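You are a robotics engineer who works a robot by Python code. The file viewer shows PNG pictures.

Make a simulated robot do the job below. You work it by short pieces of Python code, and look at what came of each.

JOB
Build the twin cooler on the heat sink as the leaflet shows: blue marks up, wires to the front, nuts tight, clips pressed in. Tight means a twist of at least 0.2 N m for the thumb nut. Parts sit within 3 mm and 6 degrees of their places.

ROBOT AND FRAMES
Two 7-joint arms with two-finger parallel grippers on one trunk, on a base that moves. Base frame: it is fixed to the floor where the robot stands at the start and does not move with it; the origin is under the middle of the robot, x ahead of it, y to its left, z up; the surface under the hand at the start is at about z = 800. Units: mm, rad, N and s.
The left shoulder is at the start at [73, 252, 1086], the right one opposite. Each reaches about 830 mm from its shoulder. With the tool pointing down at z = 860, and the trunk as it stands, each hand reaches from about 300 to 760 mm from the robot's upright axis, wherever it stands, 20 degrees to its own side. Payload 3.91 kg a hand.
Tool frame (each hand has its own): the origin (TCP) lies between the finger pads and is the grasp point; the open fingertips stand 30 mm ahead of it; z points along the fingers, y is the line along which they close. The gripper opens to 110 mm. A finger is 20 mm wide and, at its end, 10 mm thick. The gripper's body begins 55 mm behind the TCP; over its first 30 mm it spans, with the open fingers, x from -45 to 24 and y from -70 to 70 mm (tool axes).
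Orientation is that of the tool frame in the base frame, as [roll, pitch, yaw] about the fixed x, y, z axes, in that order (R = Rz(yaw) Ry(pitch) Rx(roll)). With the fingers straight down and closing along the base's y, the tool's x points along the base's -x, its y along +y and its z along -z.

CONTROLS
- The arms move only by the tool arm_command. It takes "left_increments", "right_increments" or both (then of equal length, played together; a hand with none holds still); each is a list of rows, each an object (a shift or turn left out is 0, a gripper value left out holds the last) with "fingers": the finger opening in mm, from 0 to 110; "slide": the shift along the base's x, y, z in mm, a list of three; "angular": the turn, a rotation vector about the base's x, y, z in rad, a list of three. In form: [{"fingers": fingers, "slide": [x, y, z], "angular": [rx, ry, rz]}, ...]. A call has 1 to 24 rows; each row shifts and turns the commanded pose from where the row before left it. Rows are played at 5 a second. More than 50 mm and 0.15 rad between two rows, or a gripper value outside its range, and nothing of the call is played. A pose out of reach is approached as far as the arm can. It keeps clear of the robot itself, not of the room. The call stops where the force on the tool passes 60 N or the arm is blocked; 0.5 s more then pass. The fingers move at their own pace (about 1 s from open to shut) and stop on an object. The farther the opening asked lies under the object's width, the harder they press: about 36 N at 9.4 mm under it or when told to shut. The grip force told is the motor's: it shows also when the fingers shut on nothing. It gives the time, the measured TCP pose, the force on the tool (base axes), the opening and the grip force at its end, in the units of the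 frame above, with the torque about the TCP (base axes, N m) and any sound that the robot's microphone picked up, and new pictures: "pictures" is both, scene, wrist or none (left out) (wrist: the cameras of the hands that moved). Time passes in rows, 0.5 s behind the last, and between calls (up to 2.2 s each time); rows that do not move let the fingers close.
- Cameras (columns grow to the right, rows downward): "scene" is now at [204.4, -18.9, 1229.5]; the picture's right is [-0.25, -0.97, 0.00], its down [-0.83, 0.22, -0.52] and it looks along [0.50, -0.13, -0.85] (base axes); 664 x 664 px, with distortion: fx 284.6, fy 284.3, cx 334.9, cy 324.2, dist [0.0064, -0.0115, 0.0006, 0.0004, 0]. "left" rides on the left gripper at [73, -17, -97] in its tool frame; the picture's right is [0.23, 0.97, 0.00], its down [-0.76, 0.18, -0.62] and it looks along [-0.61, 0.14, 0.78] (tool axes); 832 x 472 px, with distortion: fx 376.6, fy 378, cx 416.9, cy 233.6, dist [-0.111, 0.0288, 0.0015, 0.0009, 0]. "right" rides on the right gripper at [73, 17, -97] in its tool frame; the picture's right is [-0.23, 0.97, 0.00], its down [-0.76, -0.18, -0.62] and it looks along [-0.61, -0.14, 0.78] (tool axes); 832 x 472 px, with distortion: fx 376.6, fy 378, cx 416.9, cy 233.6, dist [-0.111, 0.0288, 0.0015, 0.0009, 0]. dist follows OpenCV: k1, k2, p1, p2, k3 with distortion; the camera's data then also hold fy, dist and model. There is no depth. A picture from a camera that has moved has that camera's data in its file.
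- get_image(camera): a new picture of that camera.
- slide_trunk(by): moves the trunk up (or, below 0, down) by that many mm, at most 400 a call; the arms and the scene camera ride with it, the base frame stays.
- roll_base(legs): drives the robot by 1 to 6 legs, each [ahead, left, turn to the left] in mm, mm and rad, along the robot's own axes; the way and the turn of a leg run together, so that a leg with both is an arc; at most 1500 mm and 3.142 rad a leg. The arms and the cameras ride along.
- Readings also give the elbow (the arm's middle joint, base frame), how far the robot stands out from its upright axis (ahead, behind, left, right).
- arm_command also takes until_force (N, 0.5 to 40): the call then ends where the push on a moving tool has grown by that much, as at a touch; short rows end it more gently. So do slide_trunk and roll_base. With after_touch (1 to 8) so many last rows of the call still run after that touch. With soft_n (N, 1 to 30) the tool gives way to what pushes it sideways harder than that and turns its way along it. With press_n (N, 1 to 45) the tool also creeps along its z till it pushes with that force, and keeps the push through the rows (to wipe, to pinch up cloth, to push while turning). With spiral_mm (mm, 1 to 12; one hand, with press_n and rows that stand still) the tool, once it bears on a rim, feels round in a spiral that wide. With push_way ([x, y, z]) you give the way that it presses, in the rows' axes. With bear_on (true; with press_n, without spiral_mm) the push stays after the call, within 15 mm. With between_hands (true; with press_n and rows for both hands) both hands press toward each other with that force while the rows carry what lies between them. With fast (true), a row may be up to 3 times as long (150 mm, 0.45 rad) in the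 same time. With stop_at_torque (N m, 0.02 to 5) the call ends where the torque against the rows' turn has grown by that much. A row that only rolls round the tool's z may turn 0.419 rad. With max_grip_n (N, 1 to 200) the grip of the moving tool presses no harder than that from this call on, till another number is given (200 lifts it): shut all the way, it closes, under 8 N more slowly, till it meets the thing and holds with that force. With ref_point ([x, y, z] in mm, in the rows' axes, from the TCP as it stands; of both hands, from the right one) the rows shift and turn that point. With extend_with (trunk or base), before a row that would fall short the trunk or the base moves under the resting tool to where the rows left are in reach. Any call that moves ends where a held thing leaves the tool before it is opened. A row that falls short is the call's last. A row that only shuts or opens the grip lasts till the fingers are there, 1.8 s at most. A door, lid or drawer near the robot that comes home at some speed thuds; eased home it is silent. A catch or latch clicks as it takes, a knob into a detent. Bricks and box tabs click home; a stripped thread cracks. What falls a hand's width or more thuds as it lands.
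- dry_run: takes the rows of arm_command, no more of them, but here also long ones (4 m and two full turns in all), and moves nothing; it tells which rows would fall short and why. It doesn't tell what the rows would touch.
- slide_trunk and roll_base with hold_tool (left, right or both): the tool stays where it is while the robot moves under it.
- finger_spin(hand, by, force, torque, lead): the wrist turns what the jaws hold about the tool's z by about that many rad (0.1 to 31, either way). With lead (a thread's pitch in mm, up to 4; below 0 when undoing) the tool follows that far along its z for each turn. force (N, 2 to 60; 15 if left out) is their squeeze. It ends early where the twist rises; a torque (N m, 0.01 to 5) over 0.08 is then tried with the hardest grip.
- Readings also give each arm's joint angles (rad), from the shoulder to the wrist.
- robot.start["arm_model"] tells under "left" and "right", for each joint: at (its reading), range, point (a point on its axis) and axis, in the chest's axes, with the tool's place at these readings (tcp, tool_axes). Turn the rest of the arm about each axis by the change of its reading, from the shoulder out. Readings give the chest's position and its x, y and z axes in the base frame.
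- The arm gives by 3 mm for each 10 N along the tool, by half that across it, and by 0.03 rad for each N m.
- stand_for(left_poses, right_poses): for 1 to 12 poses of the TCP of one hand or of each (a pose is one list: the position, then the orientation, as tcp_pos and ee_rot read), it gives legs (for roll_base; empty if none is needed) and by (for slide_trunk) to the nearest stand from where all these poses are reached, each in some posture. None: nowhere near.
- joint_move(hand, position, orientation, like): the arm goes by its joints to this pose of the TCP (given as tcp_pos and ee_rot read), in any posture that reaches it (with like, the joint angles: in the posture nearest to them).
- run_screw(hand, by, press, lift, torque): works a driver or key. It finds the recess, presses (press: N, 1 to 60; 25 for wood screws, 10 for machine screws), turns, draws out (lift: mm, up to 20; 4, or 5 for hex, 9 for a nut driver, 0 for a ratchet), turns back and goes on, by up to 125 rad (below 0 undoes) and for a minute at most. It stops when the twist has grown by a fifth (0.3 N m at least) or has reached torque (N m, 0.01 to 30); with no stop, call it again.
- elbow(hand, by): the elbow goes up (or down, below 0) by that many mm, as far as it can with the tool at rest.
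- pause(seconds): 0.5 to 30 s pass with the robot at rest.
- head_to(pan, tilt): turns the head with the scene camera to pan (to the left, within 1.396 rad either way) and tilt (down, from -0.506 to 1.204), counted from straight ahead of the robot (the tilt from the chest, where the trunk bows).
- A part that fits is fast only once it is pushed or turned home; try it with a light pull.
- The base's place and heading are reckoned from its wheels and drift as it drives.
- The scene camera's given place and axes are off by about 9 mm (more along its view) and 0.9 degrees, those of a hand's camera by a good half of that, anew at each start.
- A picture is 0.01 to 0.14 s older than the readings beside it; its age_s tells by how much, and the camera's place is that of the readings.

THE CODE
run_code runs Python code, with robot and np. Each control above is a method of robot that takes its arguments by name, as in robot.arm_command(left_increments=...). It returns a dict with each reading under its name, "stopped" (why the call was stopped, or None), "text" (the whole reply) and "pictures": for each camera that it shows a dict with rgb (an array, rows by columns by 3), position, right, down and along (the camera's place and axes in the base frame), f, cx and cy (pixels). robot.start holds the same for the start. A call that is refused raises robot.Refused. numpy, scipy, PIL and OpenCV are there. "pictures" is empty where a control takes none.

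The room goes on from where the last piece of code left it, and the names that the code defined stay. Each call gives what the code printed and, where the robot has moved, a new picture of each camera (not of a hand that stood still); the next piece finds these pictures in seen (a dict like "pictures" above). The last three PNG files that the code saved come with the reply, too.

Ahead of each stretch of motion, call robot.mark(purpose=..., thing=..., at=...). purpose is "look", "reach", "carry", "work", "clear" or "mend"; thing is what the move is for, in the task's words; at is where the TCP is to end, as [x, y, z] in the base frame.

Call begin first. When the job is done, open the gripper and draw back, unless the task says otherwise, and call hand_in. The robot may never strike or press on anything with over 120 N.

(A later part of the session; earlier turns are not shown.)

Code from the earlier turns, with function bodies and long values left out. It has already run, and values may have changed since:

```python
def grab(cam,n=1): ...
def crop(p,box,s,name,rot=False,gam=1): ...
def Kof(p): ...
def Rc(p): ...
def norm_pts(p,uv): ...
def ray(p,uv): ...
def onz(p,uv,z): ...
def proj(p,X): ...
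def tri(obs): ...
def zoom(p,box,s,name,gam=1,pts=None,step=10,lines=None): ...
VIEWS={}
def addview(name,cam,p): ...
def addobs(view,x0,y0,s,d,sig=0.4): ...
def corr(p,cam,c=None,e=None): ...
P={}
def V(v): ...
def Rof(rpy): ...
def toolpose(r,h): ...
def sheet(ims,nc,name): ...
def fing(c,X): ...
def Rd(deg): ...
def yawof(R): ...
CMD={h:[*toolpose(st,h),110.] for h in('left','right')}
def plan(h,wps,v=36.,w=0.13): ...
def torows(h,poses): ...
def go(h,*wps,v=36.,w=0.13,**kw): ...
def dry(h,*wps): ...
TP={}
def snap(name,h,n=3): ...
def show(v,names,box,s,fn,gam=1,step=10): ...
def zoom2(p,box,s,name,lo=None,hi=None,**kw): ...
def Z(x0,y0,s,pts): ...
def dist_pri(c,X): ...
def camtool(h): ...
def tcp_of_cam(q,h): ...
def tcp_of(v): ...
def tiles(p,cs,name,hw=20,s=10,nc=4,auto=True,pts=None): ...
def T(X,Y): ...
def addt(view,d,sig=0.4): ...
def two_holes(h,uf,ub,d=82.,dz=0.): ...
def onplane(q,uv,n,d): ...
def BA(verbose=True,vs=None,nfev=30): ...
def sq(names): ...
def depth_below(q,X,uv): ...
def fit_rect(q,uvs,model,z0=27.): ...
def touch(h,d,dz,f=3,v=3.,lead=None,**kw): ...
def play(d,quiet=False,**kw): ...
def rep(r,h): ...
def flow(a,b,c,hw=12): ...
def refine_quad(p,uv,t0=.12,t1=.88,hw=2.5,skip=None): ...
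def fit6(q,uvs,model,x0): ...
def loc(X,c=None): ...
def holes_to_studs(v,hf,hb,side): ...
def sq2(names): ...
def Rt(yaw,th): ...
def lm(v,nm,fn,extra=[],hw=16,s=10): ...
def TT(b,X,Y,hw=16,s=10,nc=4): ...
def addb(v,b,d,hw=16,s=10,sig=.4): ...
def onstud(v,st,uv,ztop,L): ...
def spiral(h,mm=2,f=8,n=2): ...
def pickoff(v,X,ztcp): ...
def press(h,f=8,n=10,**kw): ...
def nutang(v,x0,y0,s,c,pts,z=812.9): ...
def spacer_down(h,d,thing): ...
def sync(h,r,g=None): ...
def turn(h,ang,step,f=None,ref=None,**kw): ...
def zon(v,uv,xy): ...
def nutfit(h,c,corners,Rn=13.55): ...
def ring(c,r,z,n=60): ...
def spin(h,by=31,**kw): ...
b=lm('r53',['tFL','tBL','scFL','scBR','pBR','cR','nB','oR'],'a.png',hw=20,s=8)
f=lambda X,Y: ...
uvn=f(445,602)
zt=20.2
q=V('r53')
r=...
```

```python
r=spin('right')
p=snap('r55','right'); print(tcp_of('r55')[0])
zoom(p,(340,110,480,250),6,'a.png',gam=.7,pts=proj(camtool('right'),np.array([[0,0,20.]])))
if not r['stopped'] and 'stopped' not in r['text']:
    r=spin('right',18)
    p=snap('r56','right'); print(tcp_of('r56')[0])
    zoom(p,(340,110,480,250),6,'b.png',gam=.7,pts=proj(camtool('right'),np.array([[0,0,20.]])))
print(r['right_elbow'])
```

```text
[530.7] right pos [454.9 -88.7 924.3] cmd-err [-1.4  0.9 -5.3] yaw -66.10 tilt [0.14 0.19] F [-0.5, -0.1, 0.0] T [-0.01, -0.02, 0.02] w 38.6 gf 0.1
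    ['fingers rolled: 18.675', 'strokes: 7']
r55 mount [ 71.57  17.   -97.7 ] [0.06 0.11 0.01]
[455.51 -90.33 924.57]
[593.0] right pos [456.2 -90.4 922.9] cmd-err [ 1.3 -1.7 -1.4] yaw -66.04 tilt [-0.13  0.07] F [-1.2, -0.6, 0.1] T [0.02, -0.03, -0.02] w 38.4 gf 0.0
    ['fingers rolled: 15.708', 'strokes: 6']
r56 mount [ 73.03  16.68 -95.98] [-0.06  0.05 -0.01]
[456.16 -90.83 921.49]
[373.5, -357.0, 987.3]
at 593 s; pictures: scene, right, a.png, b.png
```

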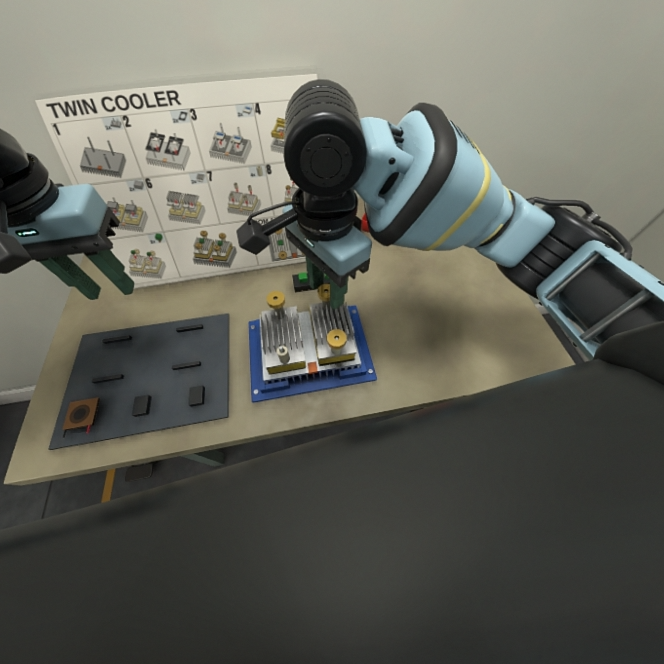

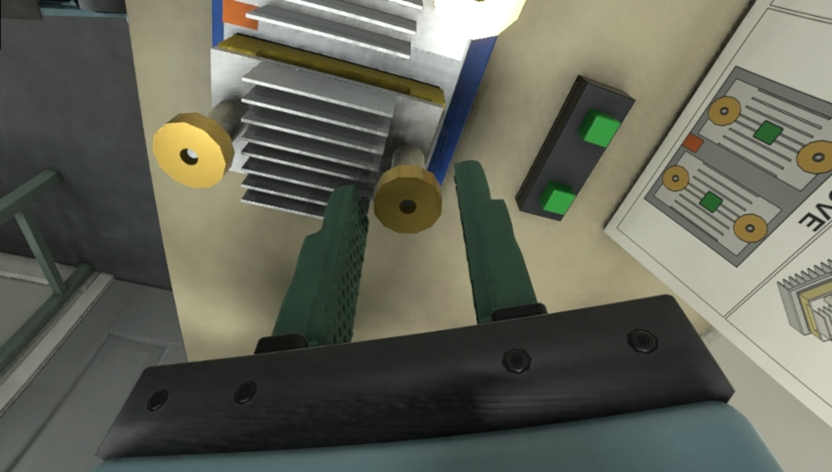

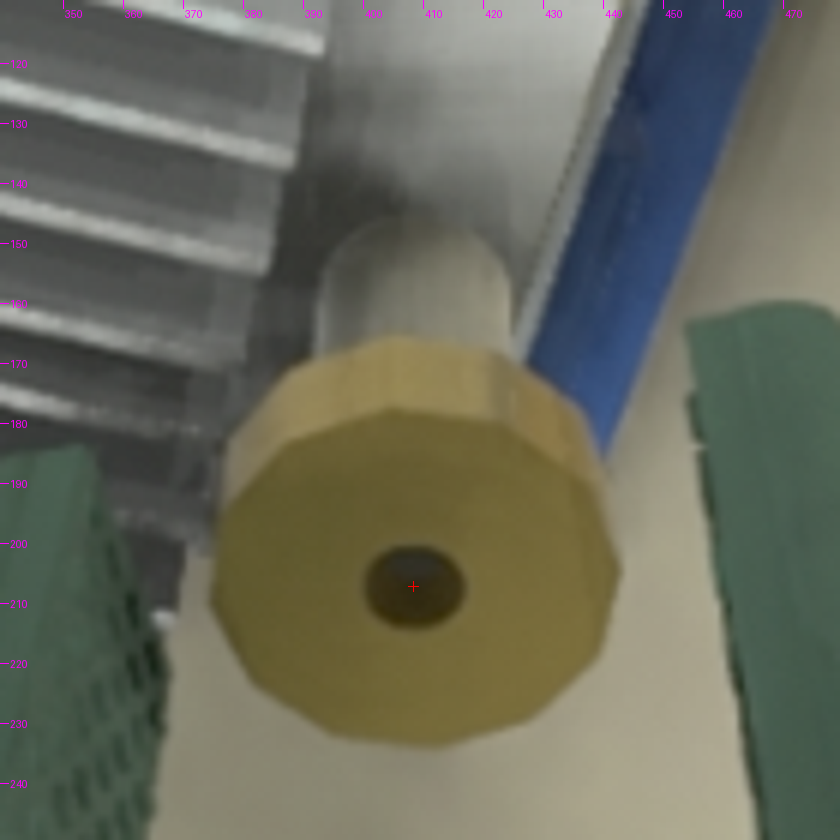

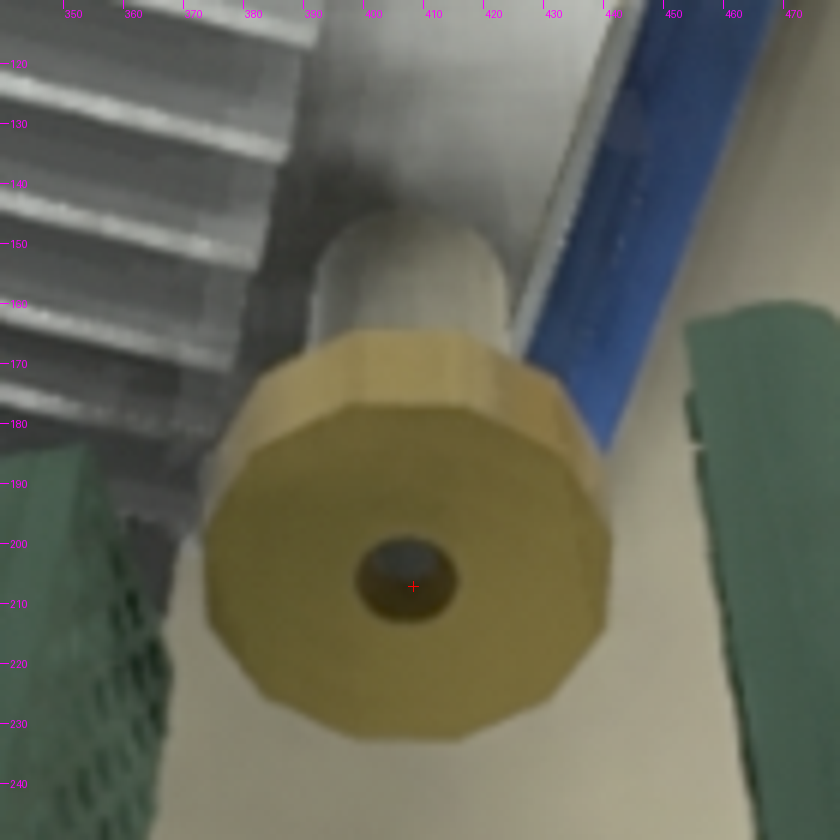

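```python
print(r['text'])
b55=lm('r55',['tFR','cL','cR','tBR'],'a.png',hw=20,s=8)
b56=lm('r56',['tFR','cL','cR','tBR'],'b.png',hw=20,s=8)
ims=[]
for v,c in (('r49',(407,205)),('r48',(408,207)),('r55',(408,207)),('r56',(407,206)),('l42',(406,187)),('l43',(406,187))):
    a=VIEWS[v][1]['rgb'].astype(float); sub=a[c[1]-6:c[1]+6,c[0]-6:c[0]+6]; lo,hi=sub.min(),np.percentile(sub,99)*1.15
    ims.append(zoom(np.clip((a-lo)/(hi-lo)*255,0,255).astype(np.uint8),(c[0]-13,c[1]-13,c[0]+13,c[1]+13),16,None))
sheet(ims,3,'c.png')
```

```text
time: 593.0
left_tcp_pos: [500.3, 189.5, 970.3]
left_ee_rot: [-3.139, 0.0, 3.062]
left_force: [-0.4, -0.6, 0.1]
left_mean force: [0.14, -0.04, -0.02]
left_ft_torque: [-0.02, 0.01, 0.0]
left_gripper_width: 31.9
left_finger_force: 0.1
left_joint angles: [2.094, 0.714, -1.347, 1.834, -1.518, 1.78, -2.094]
left_elbow: [343.8, 446.4, 1094.9]
right_tcp_pos: [456.2, -90.4, 922.9]
right_ee_rot: [-3.14, -0.002, 1.989]
right_force: [-1.2, -0.6, 0.1]
right_mean force: [0.1, -0.08, -0.25]
right_ft_torque: [0.02, -0.03, -0.02]
right_gripper_width: 38.4
right_finger_force: 0.0
right_joint angles: [1.728, 0.408, -1.059, 1.918, 1.346, -2.009, 2.524]
right_elbow: [373.5, -357.0, 987.3]
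trunk travel left (down, up): [-353.0, 161.0]
robot x, y, heading: [-3.5, -1.0, 0.0]
stands out: [549.0, 305.0, 519.0, 432.0]
chest position: [55.7, -0.1, 1100.2]
chest axes: [[0.862, 0.0, -0.5069], [0.0, 1.0, 0.0], [0.5069, 0.0, 0.862]]
head pan, tilt: [-0.255, 1.023]
fingers rolled: 15.708
strokes: 6
at 593 s; pictures: a.png, b.png, c.png
```

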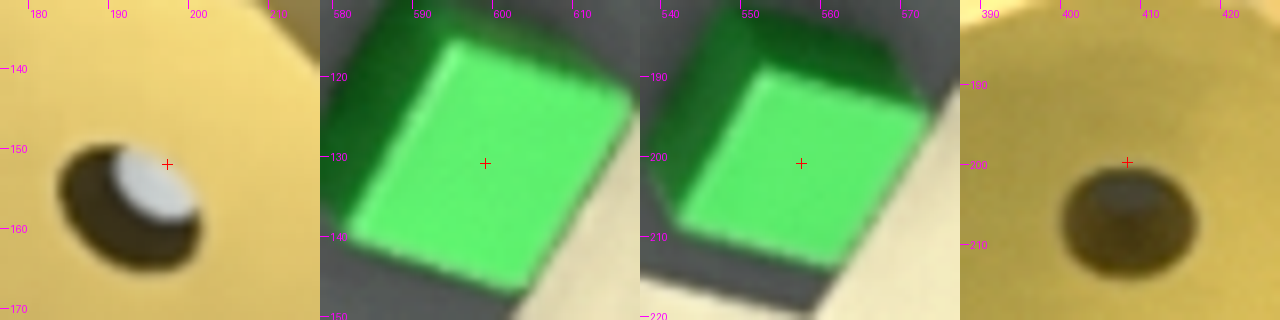

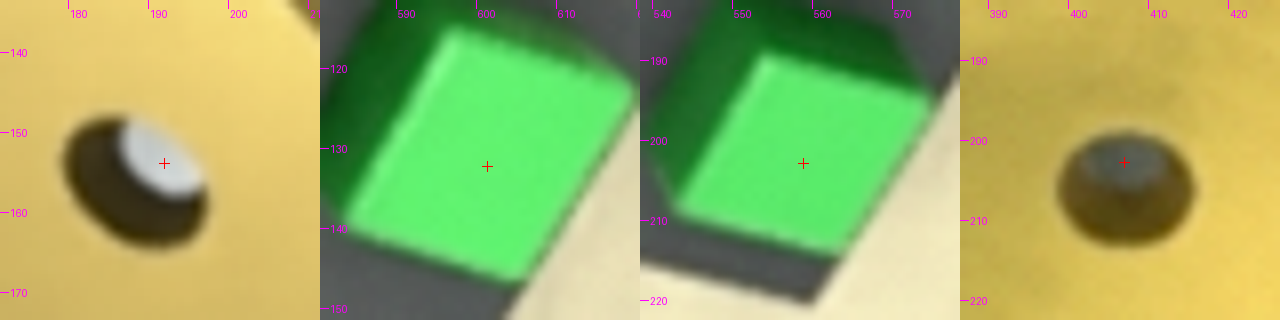

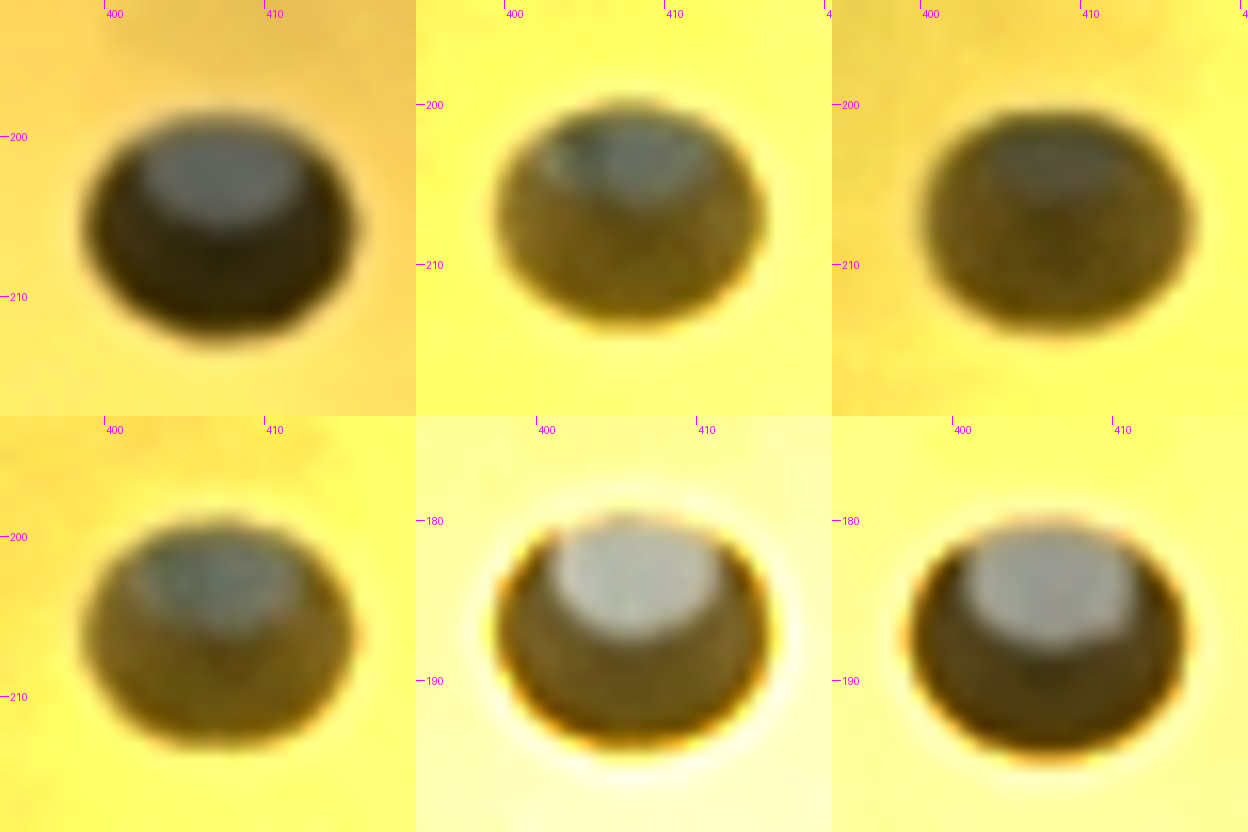

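```python
f=lambda X,Y:(340+X/6-.5,110+Y/6-.5)
x=nutfit('right',f(407,580),[f(*u) for u in [(353,403),(465,405),(565,450),(612,530),(607,625),(550,700),(462,741),(357,740),(265,695),(210,620),(205,530),(252,452)]])
ca=np.degrees(x[3])%30
# turning the tool by +phi about its z (clockwise from above) lowers the corner angle by phi
phi=(ca-15)-90; print('turn about tool z',phi)
addb('r56',b56,{'cL':(487,158),'cR':(802,157)},20,8,sig=.6); addb('r56',b56,{'tFR':(166,158),'tBR':(1125,152)},20,8,sig=.8); BA(False)
t,R=tcp_of('r56'); print(t,np.degrees(R[:2,2]),R.T@(P['tBR']-t))
```

```text
nut in tool [ 0.59 -0.21 20.09] corner angle 28.6 rms 0.36
turn about tool z -76.40166651130633
cost 268.3 rms 0.31 big: [('l0', 'sC', array([-0.6, -1.3])), ('l12', 'tFL', array([0.8, 1.4])), ('l12', 'pFL', array([1.2, 0.3])), ('l13', 'tFL', array([0. , 1.3])), ('r4', 'sC', array([1.4, 0.4])), ('r8', 'B1b', array([1.4, 0. ])), ('r8', 'B1c', array([-1.3,  0.9])), ('r10', 'sB', array([0.3, 1.9])), ('r10', 'mBR', array([-1.4,  0.1])), ('r16', 'nB', array([-1.3,  0.8]))] GP [ 0.84  9.8  29.41] [0.12 0.07 0.46] fing rms 0.57
left mount [ 71.03 -11.71 -97.59] [ 0.33 -0.34  0.24] sd [0.13 0.28 0.32]
right mount [ 81.5   21.38 -99.49] [-0.47  0.38 -0.12] sd [0.14 0.3  0.36]
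[456.19 -91.1  921.83] [-0.08  0.12] [ 1.3  -0.25 22.03]
at 593 s; pictures: none, as the robot has not moved
```

```python
robot.mark(purpose='work',thing='third thumb nut',at=[455.5,-90,922.5])
sh=R@np.array([1.0,-.25,0]); c=CMD['right'][0]+[sh[0],sh[1],0]
y0=yawof(CMD['right'][1])
r=go('right',(c,Rd(y0+76.4),36),w=.145)
r=go('right',(None,None,14),max_grip_n=200)
p=snap('r57','right'); zoom(p,(340,110,480,250),6,'a.png',gam=.7,pts=proj(camtool('right'),np.array([[0,0,20.]])))
y1=yawof(toolpose(r,'right')[1])
r=turn('right',1.4,.06,stop_at_torque=.3)
print('turned',y1-yawof(toolpose(r,'right')[1]))
p=snap('r58','right'); zoom(p,(340,110,480,250),6,'b.png',gam=.7,pts=proj(camtool('right'),np.array([[0,0,20.]])))
```

```text
[595.7] right pos [454.7 -90.1 922.9] cmd-err [-0.87 -0.51  0.  ] yaw 10.18 tilt [0.2  0.19] F [-1.0, -0.4, 0.3] T [-0.01, -0.02, 0.0] w 36.3 gf 0.1
    ["right joints allow a turn about the tool's z of: [1.745, -4.189]"]
[596.2] right pos [454.9 -90.3 922.9] cmd-err [-0.67 -0.71  0.  ] yaw 10.18 tilt [0.2  0.19] F [0.2, -0.6, -1.0] T [0.03, -0.02, 0.01] w 25.0 gf 36.2
    ["right joints allow a turn about the tool's z of: [1.745, -4.189]"]
r57 mount [ 71.65  17.24 -96.04] [0.08 0.16 0.08]
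[597.5] right pos [454.4 -90.1 922.9] cmd-err [-1.17 -0.51  0.  ] yaw 1.58 tilt [ 0.29 -0.14] F [1.1, -0.2, 0.3] T [-0.06, 0.06, -0.26] w 24.3 gf 34.8
    ["right joints allow a turn about the tool's z of: [1.571, -4.363]", 'stopped in row 5 (right hand): the torque grew by the amount asked; the commanded pose is now the measured one']
turned 8.594366926962344
r58 mount [ 72.53  18.57 -95.91] [-0.13  0.14 -0.08]
at 597 s; pictures: scene, right, a.png, b.png
```

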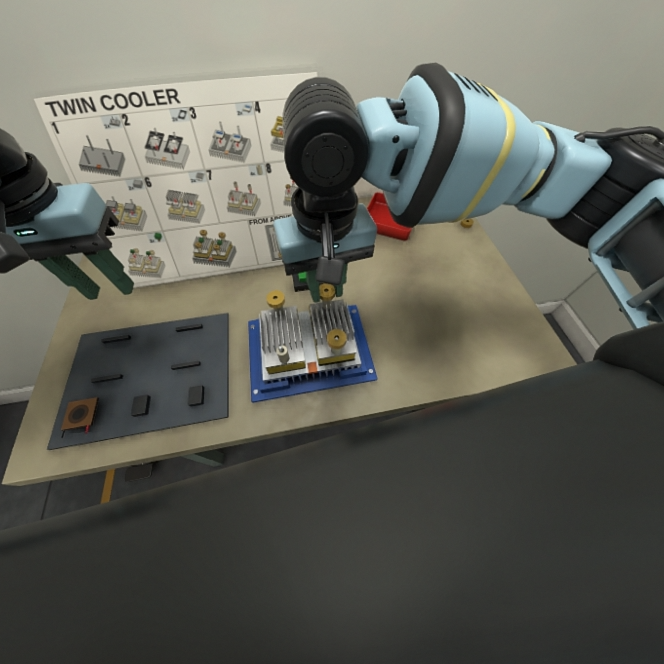

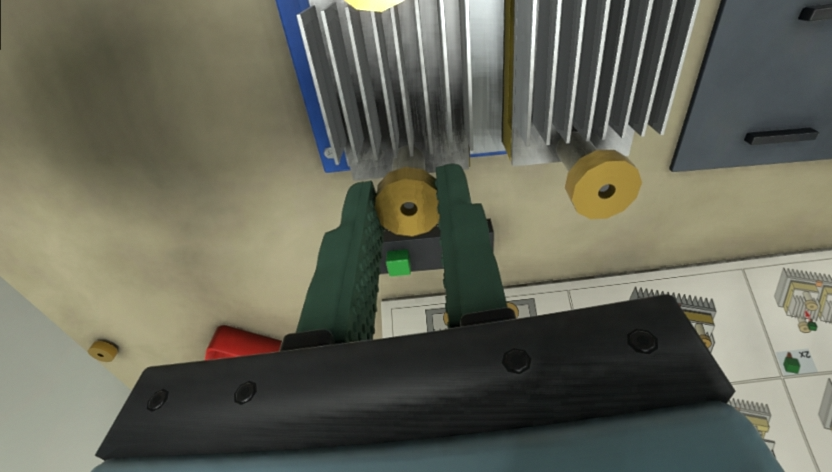

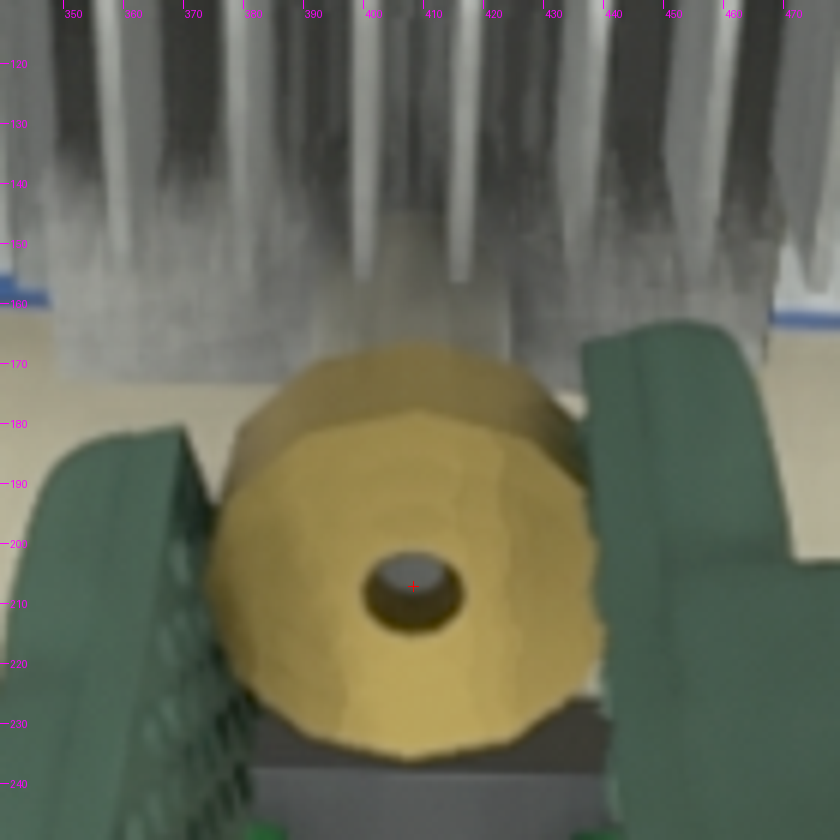

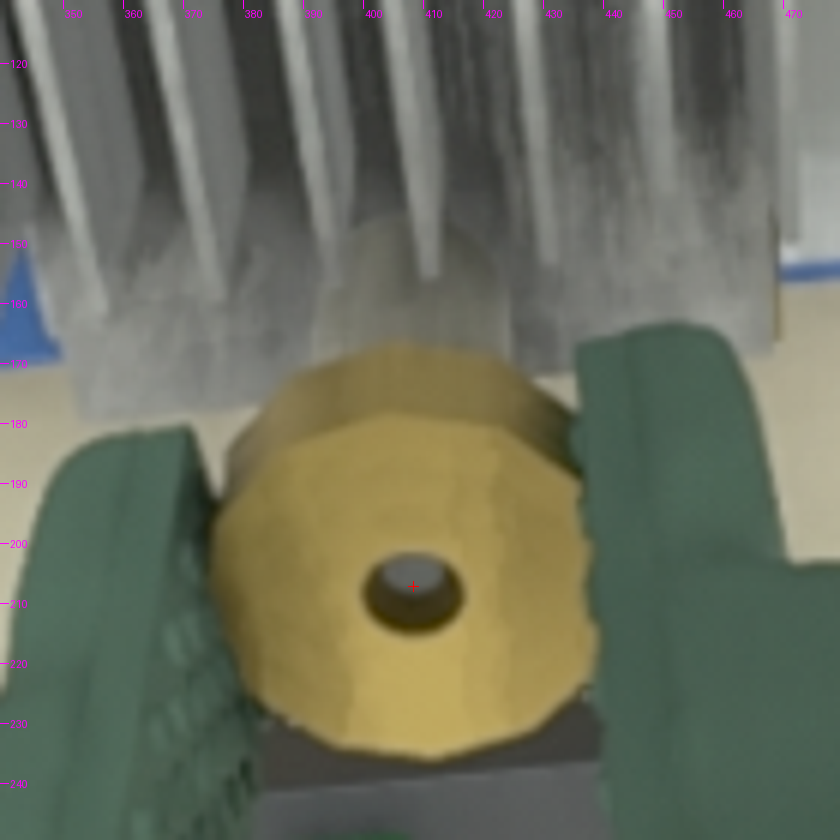

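```python
def nutangle(v,c,z=None,Rn=13.55):
    """corner angle of the nut in the tool frame from the edge strength of a 12-gon"""
    import cv2
    from scipy.ndimage import map_coordinates, gaussian_filter
    h=VIEWS[v][0]; m=camtool(h); a=VIEWS[v][1]['rgb'].astype(float)
    g=[np.gradient(gaussian_filter(a[...,k],.6)) for k in range(3)]
    G=np.sqrt(sum(x[0]**2+x[1]**2 for x in g)); G=np.minimum(G,np.percentile(G[int(c[1])-35:int(c[1])+35,int(c[0])-40:int(c[0])+40],93))
    best=[]
    for zz in (np.arange(18,23.1,.25) if z is None else [z]):
        C=onz(m,c,zz)
        for ca in np.arange(0,30,.5):
            k=np.radians(ca+30*np.arange(13)); Vx=C+Rn*np.c_[np.cos(k),np.sin(k),0*k]
            X=np.concatenate([np.linspace(Vx[i],Vx[i+1],10,endpoint=False) for i in range(12)])
            X=X[np.abs(X[:,1]-C[1])<10.5]
            u=proj(m,X); best.append((map_coordinates(G,[u[:,1],u[:,0]],order=1).mean(),zz,ca))
    s,zz,ca=max(best); yw=yawof(TP[v][1]); print(v,'z',zz,'corner in tool',ca,'tool yaw %.2f'%yw,'absolute %.1f'%((yw+180-ca)%30)); return ca
f=lambda X,Y:(340+X/6-.5,110+Y/6-.5)
nutangle('r55',f(415,587));nutangle('r56',f(407,580));nutangle('r57',f(414,593));nutangle('r58',f(414,593))
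nutangle('r48',f(411,585));nutangle('r49',f(407,576))
print(r['text'])
```

```text
r55 z 20.75 corner in tool 8.5 tool yaw -66.10 absolute 15.4
r56 z 19.75 corner in tool 1.0 tool yaw -66.04 absolute 23.0
r57 z 19.25 corner in tool 16.0 tool yaw 10.18 absolute 24.2
r58 z 19.75 corner in tool 7.5 tool yaw 1.58 absolute 24.1
r48 z 19.5 corner in tool 9.5 tool yaw -52.92 absolute 27.6
r49 z 20.0 corner in tool 8.0 tool yaw 35.73 absolute 27.7
time: 597.5
left_tcp_pos: [499.7, 189.5, 969.0]
left_ee_rot: [-3.139, 0.0, 3.062]
left_force: [-0.4, -0.4, -0.3]
left_ft_torque: [0.03, -0.03, -0.01]
left_gripper_width: 31.9
left_finger_force: 0.1
left_joint angles: [2.098, 0.714, -1.344, 1.836, -1.517, 1.782, -2.093]
left_elbow: [344.2, 443.9, 1091.1]
right_tcp_pos: [454.4, -90.1, 922.9]
right_ee_rot: [-3.139, 0.005, -3.114]
right_force: [1.1, -0.2, 0.3]
right_ft_torque: [-0.06, 0.06, -0.26]
right_gripper_width: 24.3
right_finger_force: 34.8
right_joint angles: [2.005, 0.497, -1.379, 1.927, 1.532, -1.737, 1.391]
right_elbow: [378.1, -385.1, 1062.9]
right joints allow a turn about the tool's z of: [1.571, -4.363]
trunk travel left (down, up): [-352.0, 163.0]
robot x, y, heading: [-3.5, -1.0, 0.0]
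stands out: [549.0, 306.0, 519.0, 450.0]
chest position: [56.3, 0.4, 1098.6]
chest axes: [[0.8606, 0.0, -0.5092], [0.0, 1.0, 0.0], [0.5092, 0.0, 0.8606]]
head pan, tilt: [-0.255, 1.023]
stopped in row 5 (right hand): the torque grew by the amount asked; the commanded pose is now the measured one
at 597 s; pictures: none, as the robot has not moved
```

```python
q=V('s4')
for nm,uv,z in [('table corner',(457,186),800),('table back',(335,203),800),('bin',(420,203),835),('bin',(411,231),835),('bin',(376,193),835),('bin',(362,222),835)]: print(nm,onz(q,uv,z))
q=V('r36')
for uv in [(232,257),(122,142),(335,181),(5,225)]: print('baseboard',onz(q,uv,80))
c=CMD['right'][0].copy(); nB=P['nB']
for yw in (0.5,30.5,60.5,90.5):
    print(yw,end=' '); dry('right',([c[0],c[1],950],),([520,-250,950],Rd(yw/2)),([nB[0]-8,nB[1]+15,905],Rd(yw)),([nB[0],nB[1],864],),([nB[0],nB[1],832],),([nB[0]-5,nB[1]+5,870],),([470,-200,965],Rd(170)),([380,-7.4,965],Rd(245)),([380,-7.4,922],))
```

```text
table corner [ 781.13 -529.43  800.  ]
table back [ 793.5  -200.88  800.  ]
bin [ 696.53 -374.54  835.  ]
bin [ 614.38 -316.1   835.  ]
bin [ 757.47 -290.09  835.  ]
bin [ 668.1  -225.39  835.  ]
baseboard [  707.26 -1387.01    80.  ]
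baseboard [  261.34 -1281.21    80.  ]
baseboard [ 716.7  -908.02   80.  ]
baseboard [  132.74 -1906.42    80.  ]
0.5 every row is in reach
30.5 every row is in reach
60.5 every row is in reach
90.5 every row is in reach
at 597 s; pictures: scene
```

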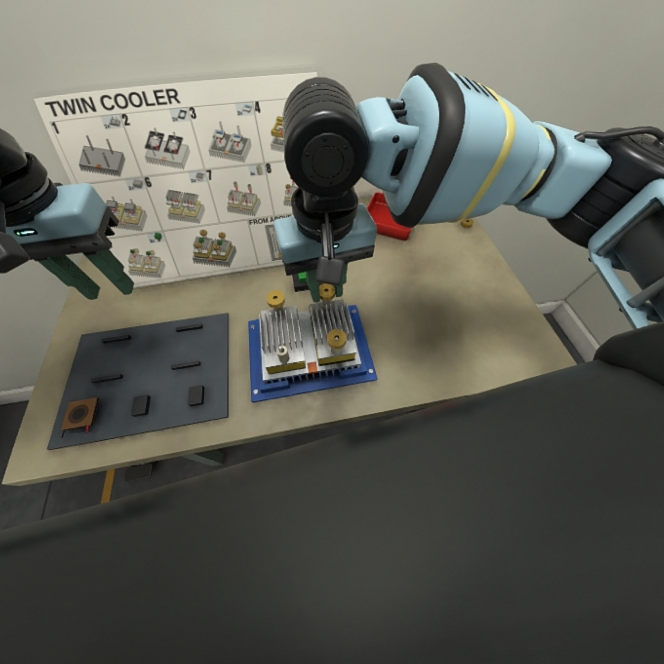

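```python
robot.mark(purpose='clear',thing='third thumb nut',at=[455,-90,950])
r=go('right',(None,None,38),quiet=True)
c=CMD['right'][0].copy(); xy=nB[:2]+[0,0]
wps=[([c[0],c[1],950],),([520,-250,950],Rd(42),42),([xy[0]-10,xy[1]+18,905],Rd(85)),([*xy,885],Rd(90.5)),([*xy,864],)]
robot.mark(purpose='reach',thing='fourth thumb nut',at=[float(nB[0]),float(nB[1]),832.5])
r=go('right',*wps,v=36,w=.14)
p=snap('r59','right'); print(r['right_elbow'])
zoom(p,(365,120,455,205),10,'b.png',gam=.8,pts=proj(V('r59'),np.array([P['nB']])))
print(tcp_of('r59')[0])
```

```text
[601.5] right pos [ 635.4 -471.6  863.7] cmd-err [-0.51 -0.78 -0.3 ] yaw 90.91 tilt [0.09 0.  ] F [-0.6, 0.4, -0.8] T [0.02, -0.01, -0.04] w 42.2 gf 0.1
    ["right joints allow a turn about the tool's z of: [4.538, -1.396]"]
r59 mount [ 73.64  17.01 -96.13] [-0.    0.14  0.11]
[329.0, -466.7, 1051.5]
[ 635.54 -472.01  862.35]
at 601 s; pictures: scene, right, b.png
```

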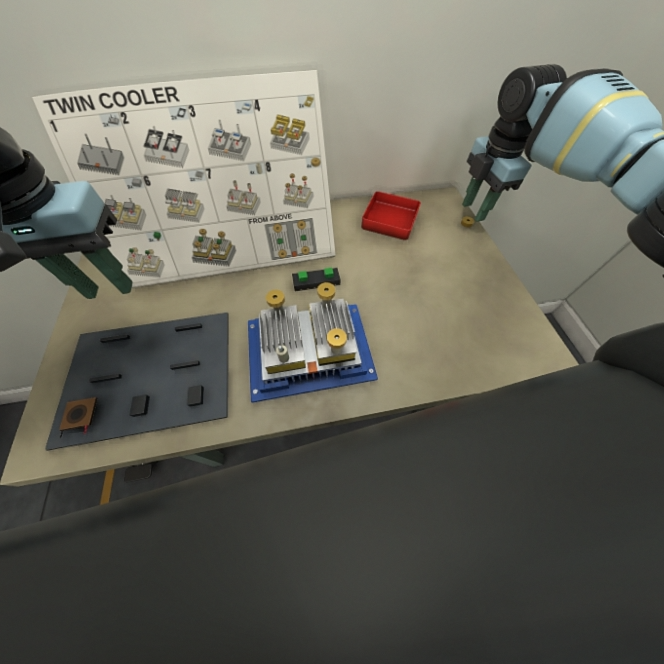

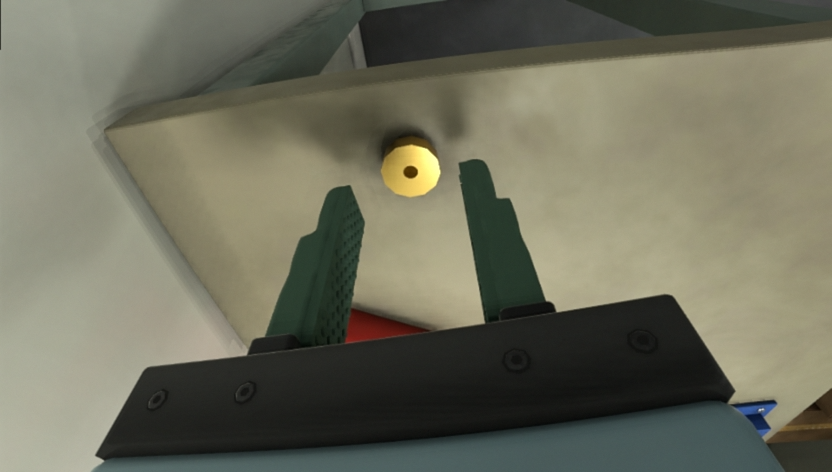

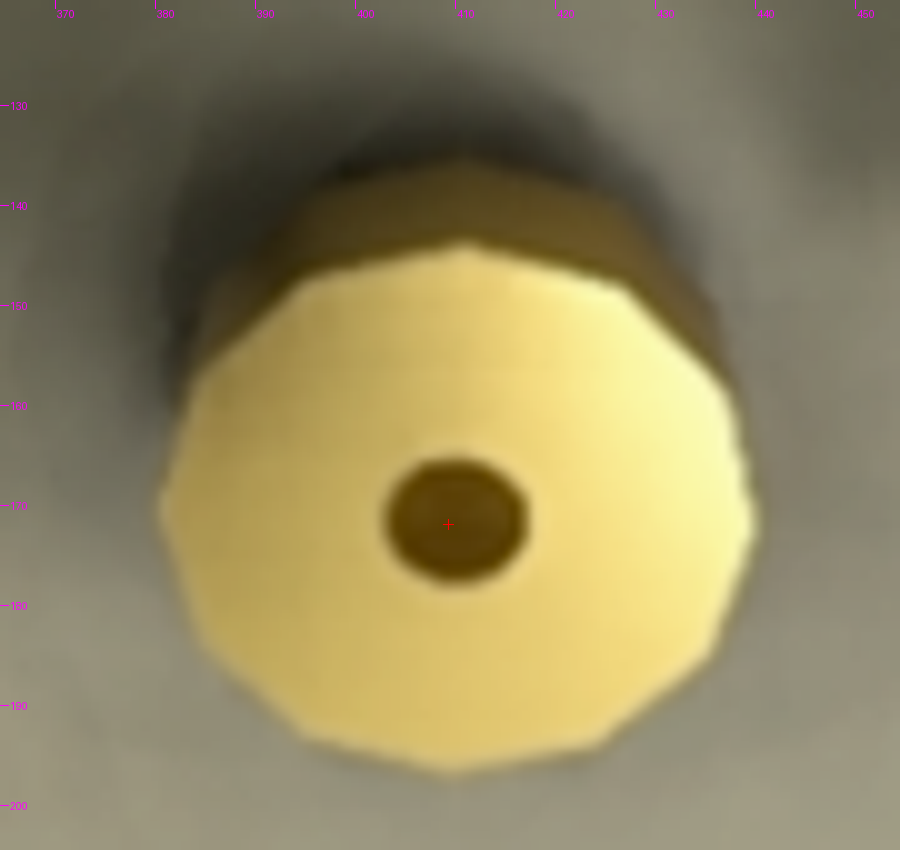

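```python
f=lambda X,Y:(365+X/10-.5,120+Y/10-.5)
x=nutfit('right',f(457,522),[f(*u) for u in [(467,243),(623,287),(728,393),(758,528),(712,657),(598,747),(448,775),(302,737),(200,640),(158,510),(197,380),(305,282)]])
addobs('r59',365,120,10,{'nB':(457,522)}); BA(['nB'])
t,R=tcp_of('r59'); a=R.T@(P['nB']-t); print(a)
zz=.6*a[2]+.4*(x[2]+.8); a=onz(camtool('right'),f(457,522),zz); print(a)
tgt=CMD['right'][0]+np.r_[(R@a)[:2],19.8-zz]; print(tgt)
r=go('right',(tgt,None,38),v=16)
p=snap('r60','right'); print(tcp_of('r60')[0])
zoom(p,(360,150,460,250),9,'b.png',gam=.7,pts=proj(camtool('right'),np.array([[0,0,20.]])))
```

```text
nut in tool [-0.81  0.26 48.73] corner angle 14.9 rms 0.22
cost 268.4 rms 0.31 big: [('l0', 'sC', array([-0.6, -1.3])), ('l12', 'tFL', array([0.8, 1.4])), ('l12', 'pFL', array([1.2, 0.3])), ('l13', 'tFL', array([0. , 1.3])), ('r4', 'sC', array([1.4, 0.4])), ('r8', 'B1b', array([1.4, 0. ])), ('r8', 'B1c', array([-1.3,  0.9])), ('r10', 'sB', array([0.3, 1.9])), ('r10', 'mBR', array([-1.4,  0.1])), ('r16', 'nB', array([-1.3,  0.8]))] GP [ 0.84  9.8  29.41] [0.12 0.07 0.46] fing rms 0.57
left mount [ 71.04 -11.71 -97.59] [ 0.33 -0.34  0.24] sd [0.13 0.28 0.32]
right mount [ 81.51  21.38 -99.49] [-0.47  0.38 -0.12] sd [0.14 0.3  0.36]
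nB [ 635.85 -470.81  812.85] [0.37 0.37 0.44]
[-1.3   0.09 49.55]
[-1.29  0.1  49.54]
[ 635.88 -469.65  834.26]
[602.4] right pos [ 635.3 -469.6  832.9] cmd-err [-0.58  0.05 -1.36] yaw 90.73 tilt [0.09 0.  ] F [0.3, -0.3, -0.3] T [0.01, 0.0, 0.01] w 38.0 gf 0.1
    ["right joints allow a turn about the tool's z of: [4.538, -1.396]"]
r60 mount [ 73.6   15.59 -97.42] [ 0.02  0.07 -0.08]
[ 636.64 -469.78  832.95]
at 602 s; pictures: scene, right, b.png
```

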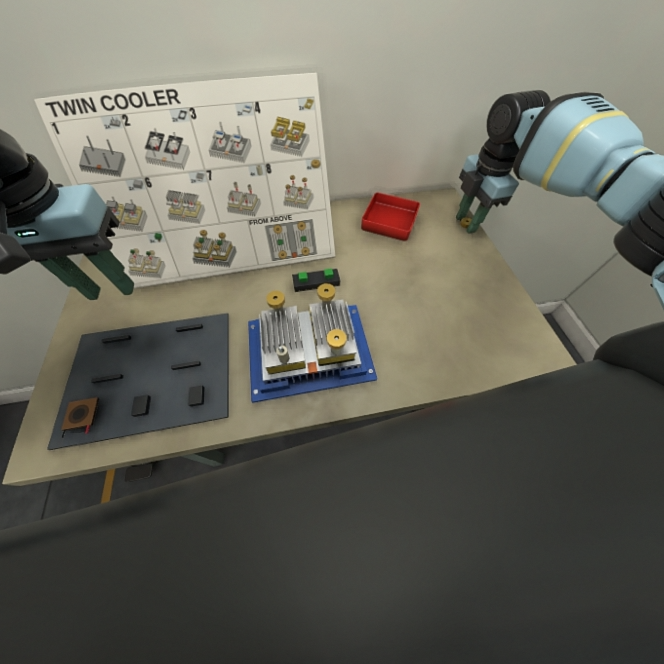

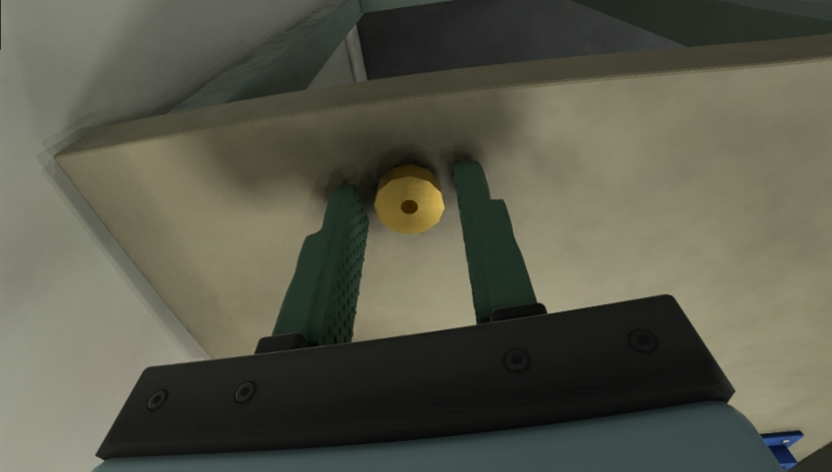

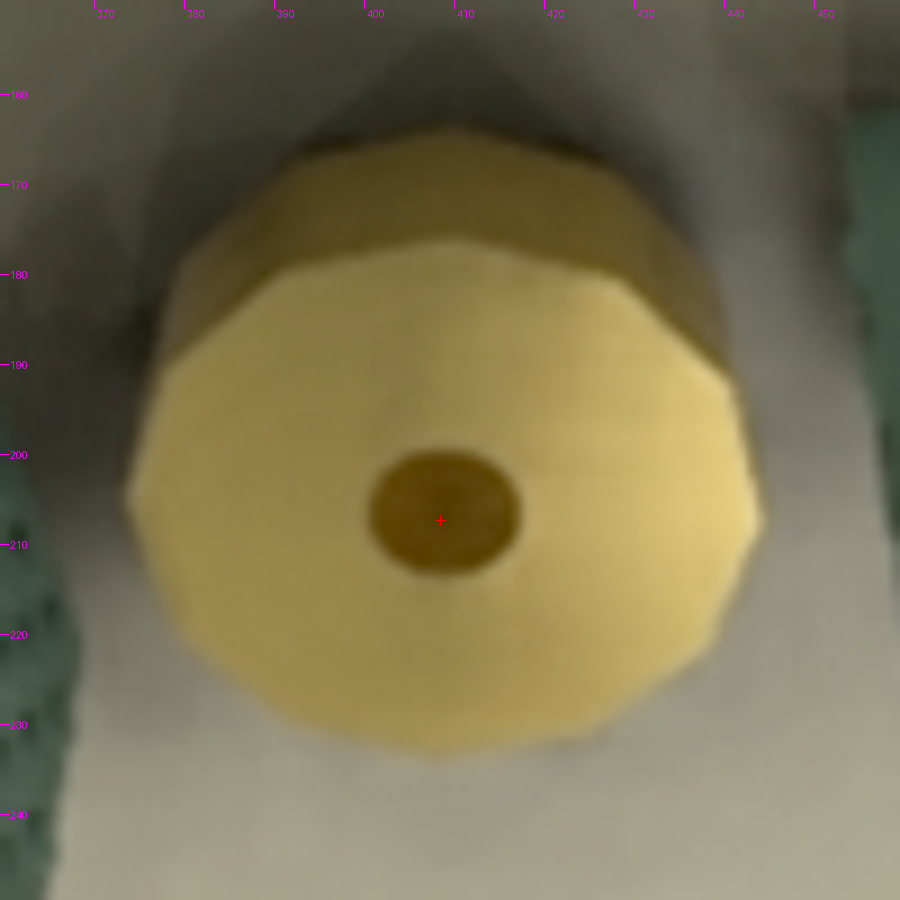

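```python
f=lambda X,Y:(360+X/9-.5,150+Y/9-.5)
x=nutfit('right',f(445,513),[f(*u) for u in [(457,236),(622,278),(731,385),(765,520),(708,655),(590,737),(127,495),(165,375),(283,272)]])
r=go('right',(None,None,14))
p=snap('r61','right')
if 23<r['right_gripper_width']<27:
    zt=19.3; a=onz(camtool('right'),f(438,513),zt); print(a)
    st=P['tFL']; R=Rd(250); xy=(st-R@np.array([a[0],a[1],0]))[:2]+[0,.8]
    robot.mark(purpose='carry',thing='fourth thumb nut',at=[float(st[0]),float(st[1]),927])
    c=CMD['right'][0]
    wps=[([c[0]-5,c[1]+6,862],Rd(95)),([540,-330,925],Rd(145)),([450,-170,965],Rd(200)),([xy[0]+4,xy[1]-12,967],Rd(245)),([*xy,959],R),([*xy,941],)]
    dry('right',*wps)
    r=go('right',*wps,v=34,w=.145)
    p=snap('r62','right'); print(r['right_elbow'])
    show('r62',['tFL','tFR','tBR','tBL','scBL','scBR','scFL','scFR','cL','cR','pBR','pBL','pFR','pFL','mBR','oR'],(0,0,832,472),1.5,'a.png',step=50)
    zoom(p,(360,140,460,250),9,'b.png',gam=.8,pts=proj(camtool('right'),np.array([[0,0,20.]])))
```

```text
nut in tool [ 1.37  0.56 18.42] corner angle 15.2 rms 0.36
[603.0] right pos [ 636.2 -469.5  834. ] cmd-err [ 0.32  0.15 -0.26] yaw 90.96 tilt [0.09 0.  ] F [-0.1, 0.6, 1.2] T [0.02, -0.01, 0.01] w 25.0 gf 36.0
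    ["right joints allow a turn about the tool's z of: [4.538, -1.396]"]
r61 mount [ 73.93  16.49 -97.43] [0.09 0.06 0.13]
[ 0.86  0.11 19.3 ]
every row is in reach
[605.1] right pos [ 553.6 -347.6  916. ] cmd-err [ 174.01 -340.18  -25.  ] yaw 138.46 tilt [ 0.27 -0.12] F [0.8, -0.4, -0.2] T [0.02, 0.01, -0.02] w 14.2 gf 0.0
    ["right joints allow a turn about the tool's z of: [4.712, -1.222]", 'stopped in row 9 (right hand): the held thing left the tool; the commanded pose is now the measured one']
r62 mount [ 72.08  17.78 -95.67] [-0.08  0.12  0.03]
[290.0, -506.6, 1068.0]
at 605 s; pictures: scene, right, a.png, b.png
```

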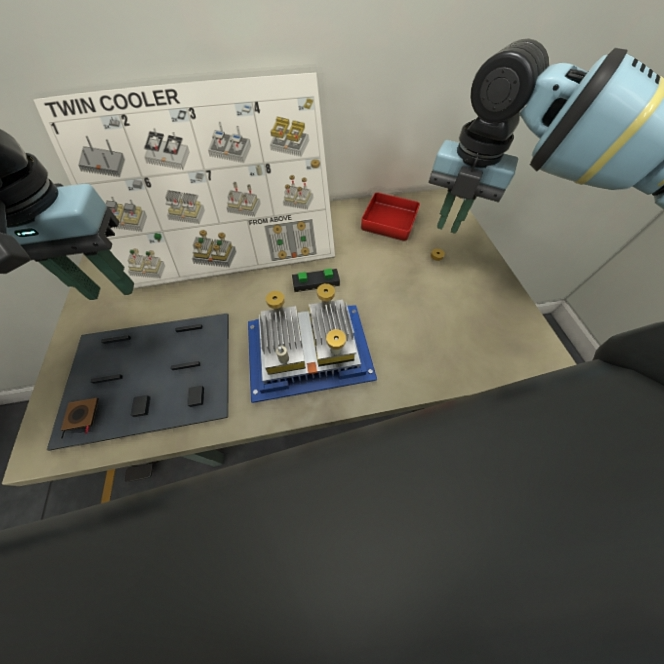

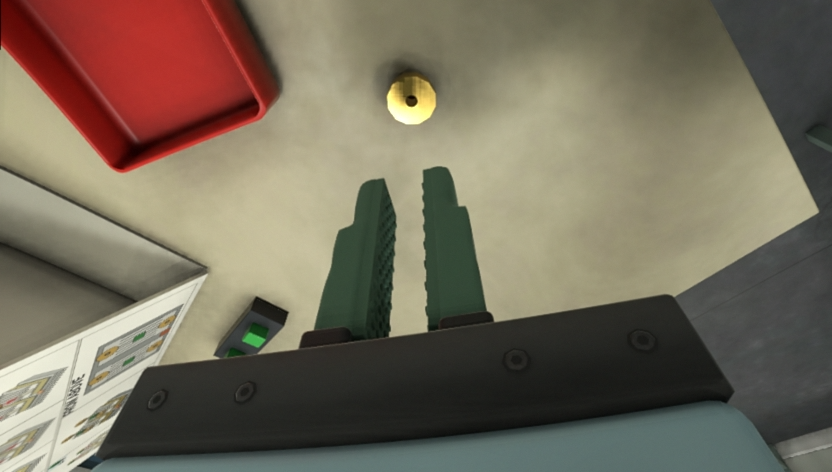

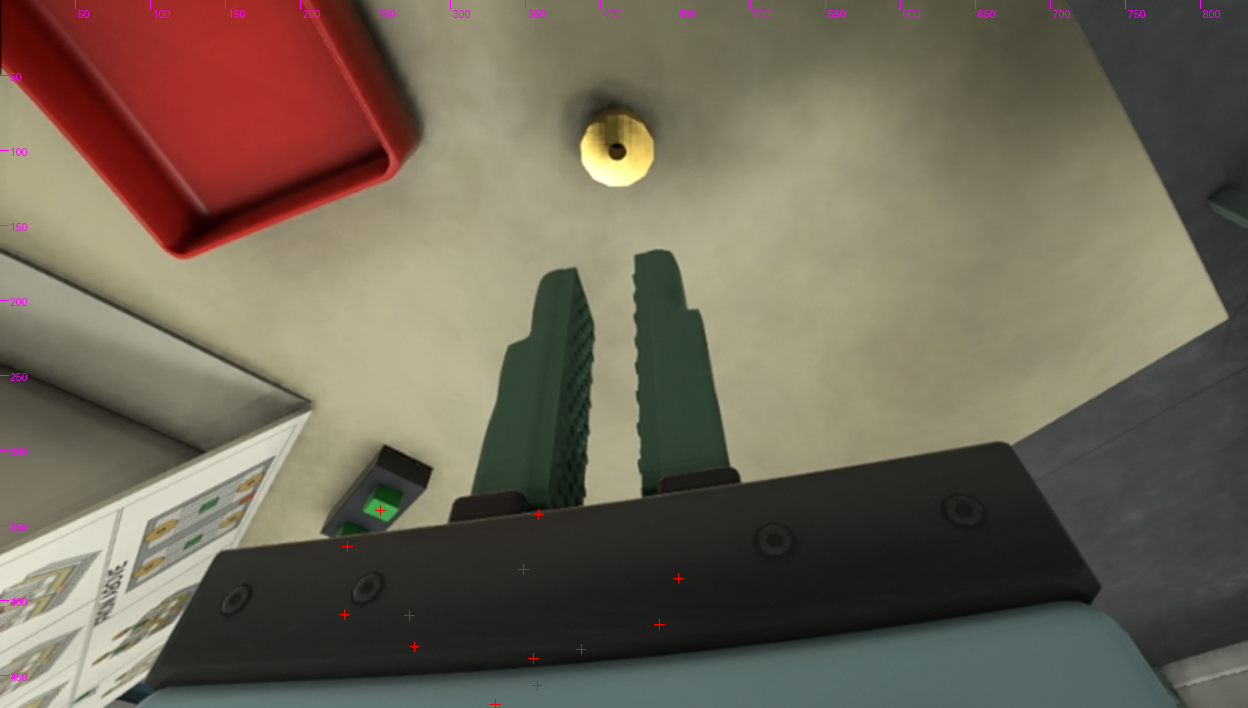

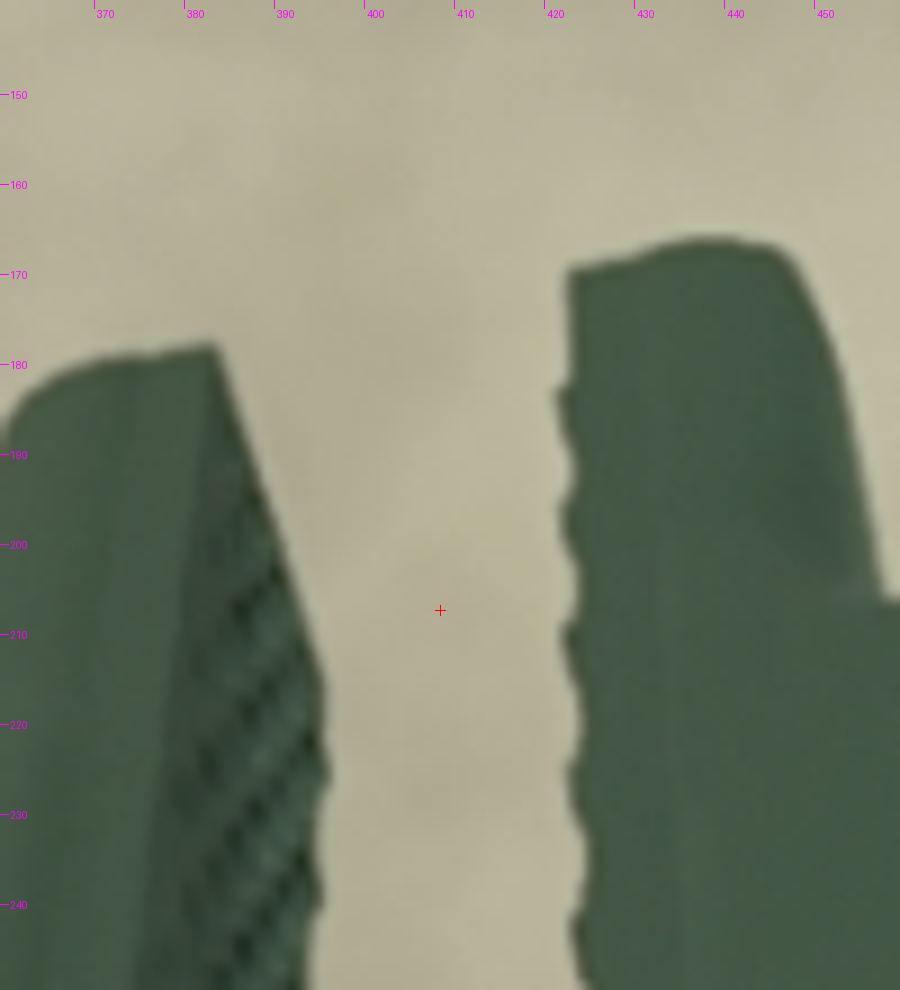

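```python
zoom(p,(375,62,447,134),12,'b.png',gam=.9)
s=snap('s5','scene'); zoom(s,(415,235,460,275),20,'a.png')
b=lm('r62',['cR'],'c.png',hw=20,s=8)
```

```text
at 605 s; pictures: b.png, a.png, c.png
```

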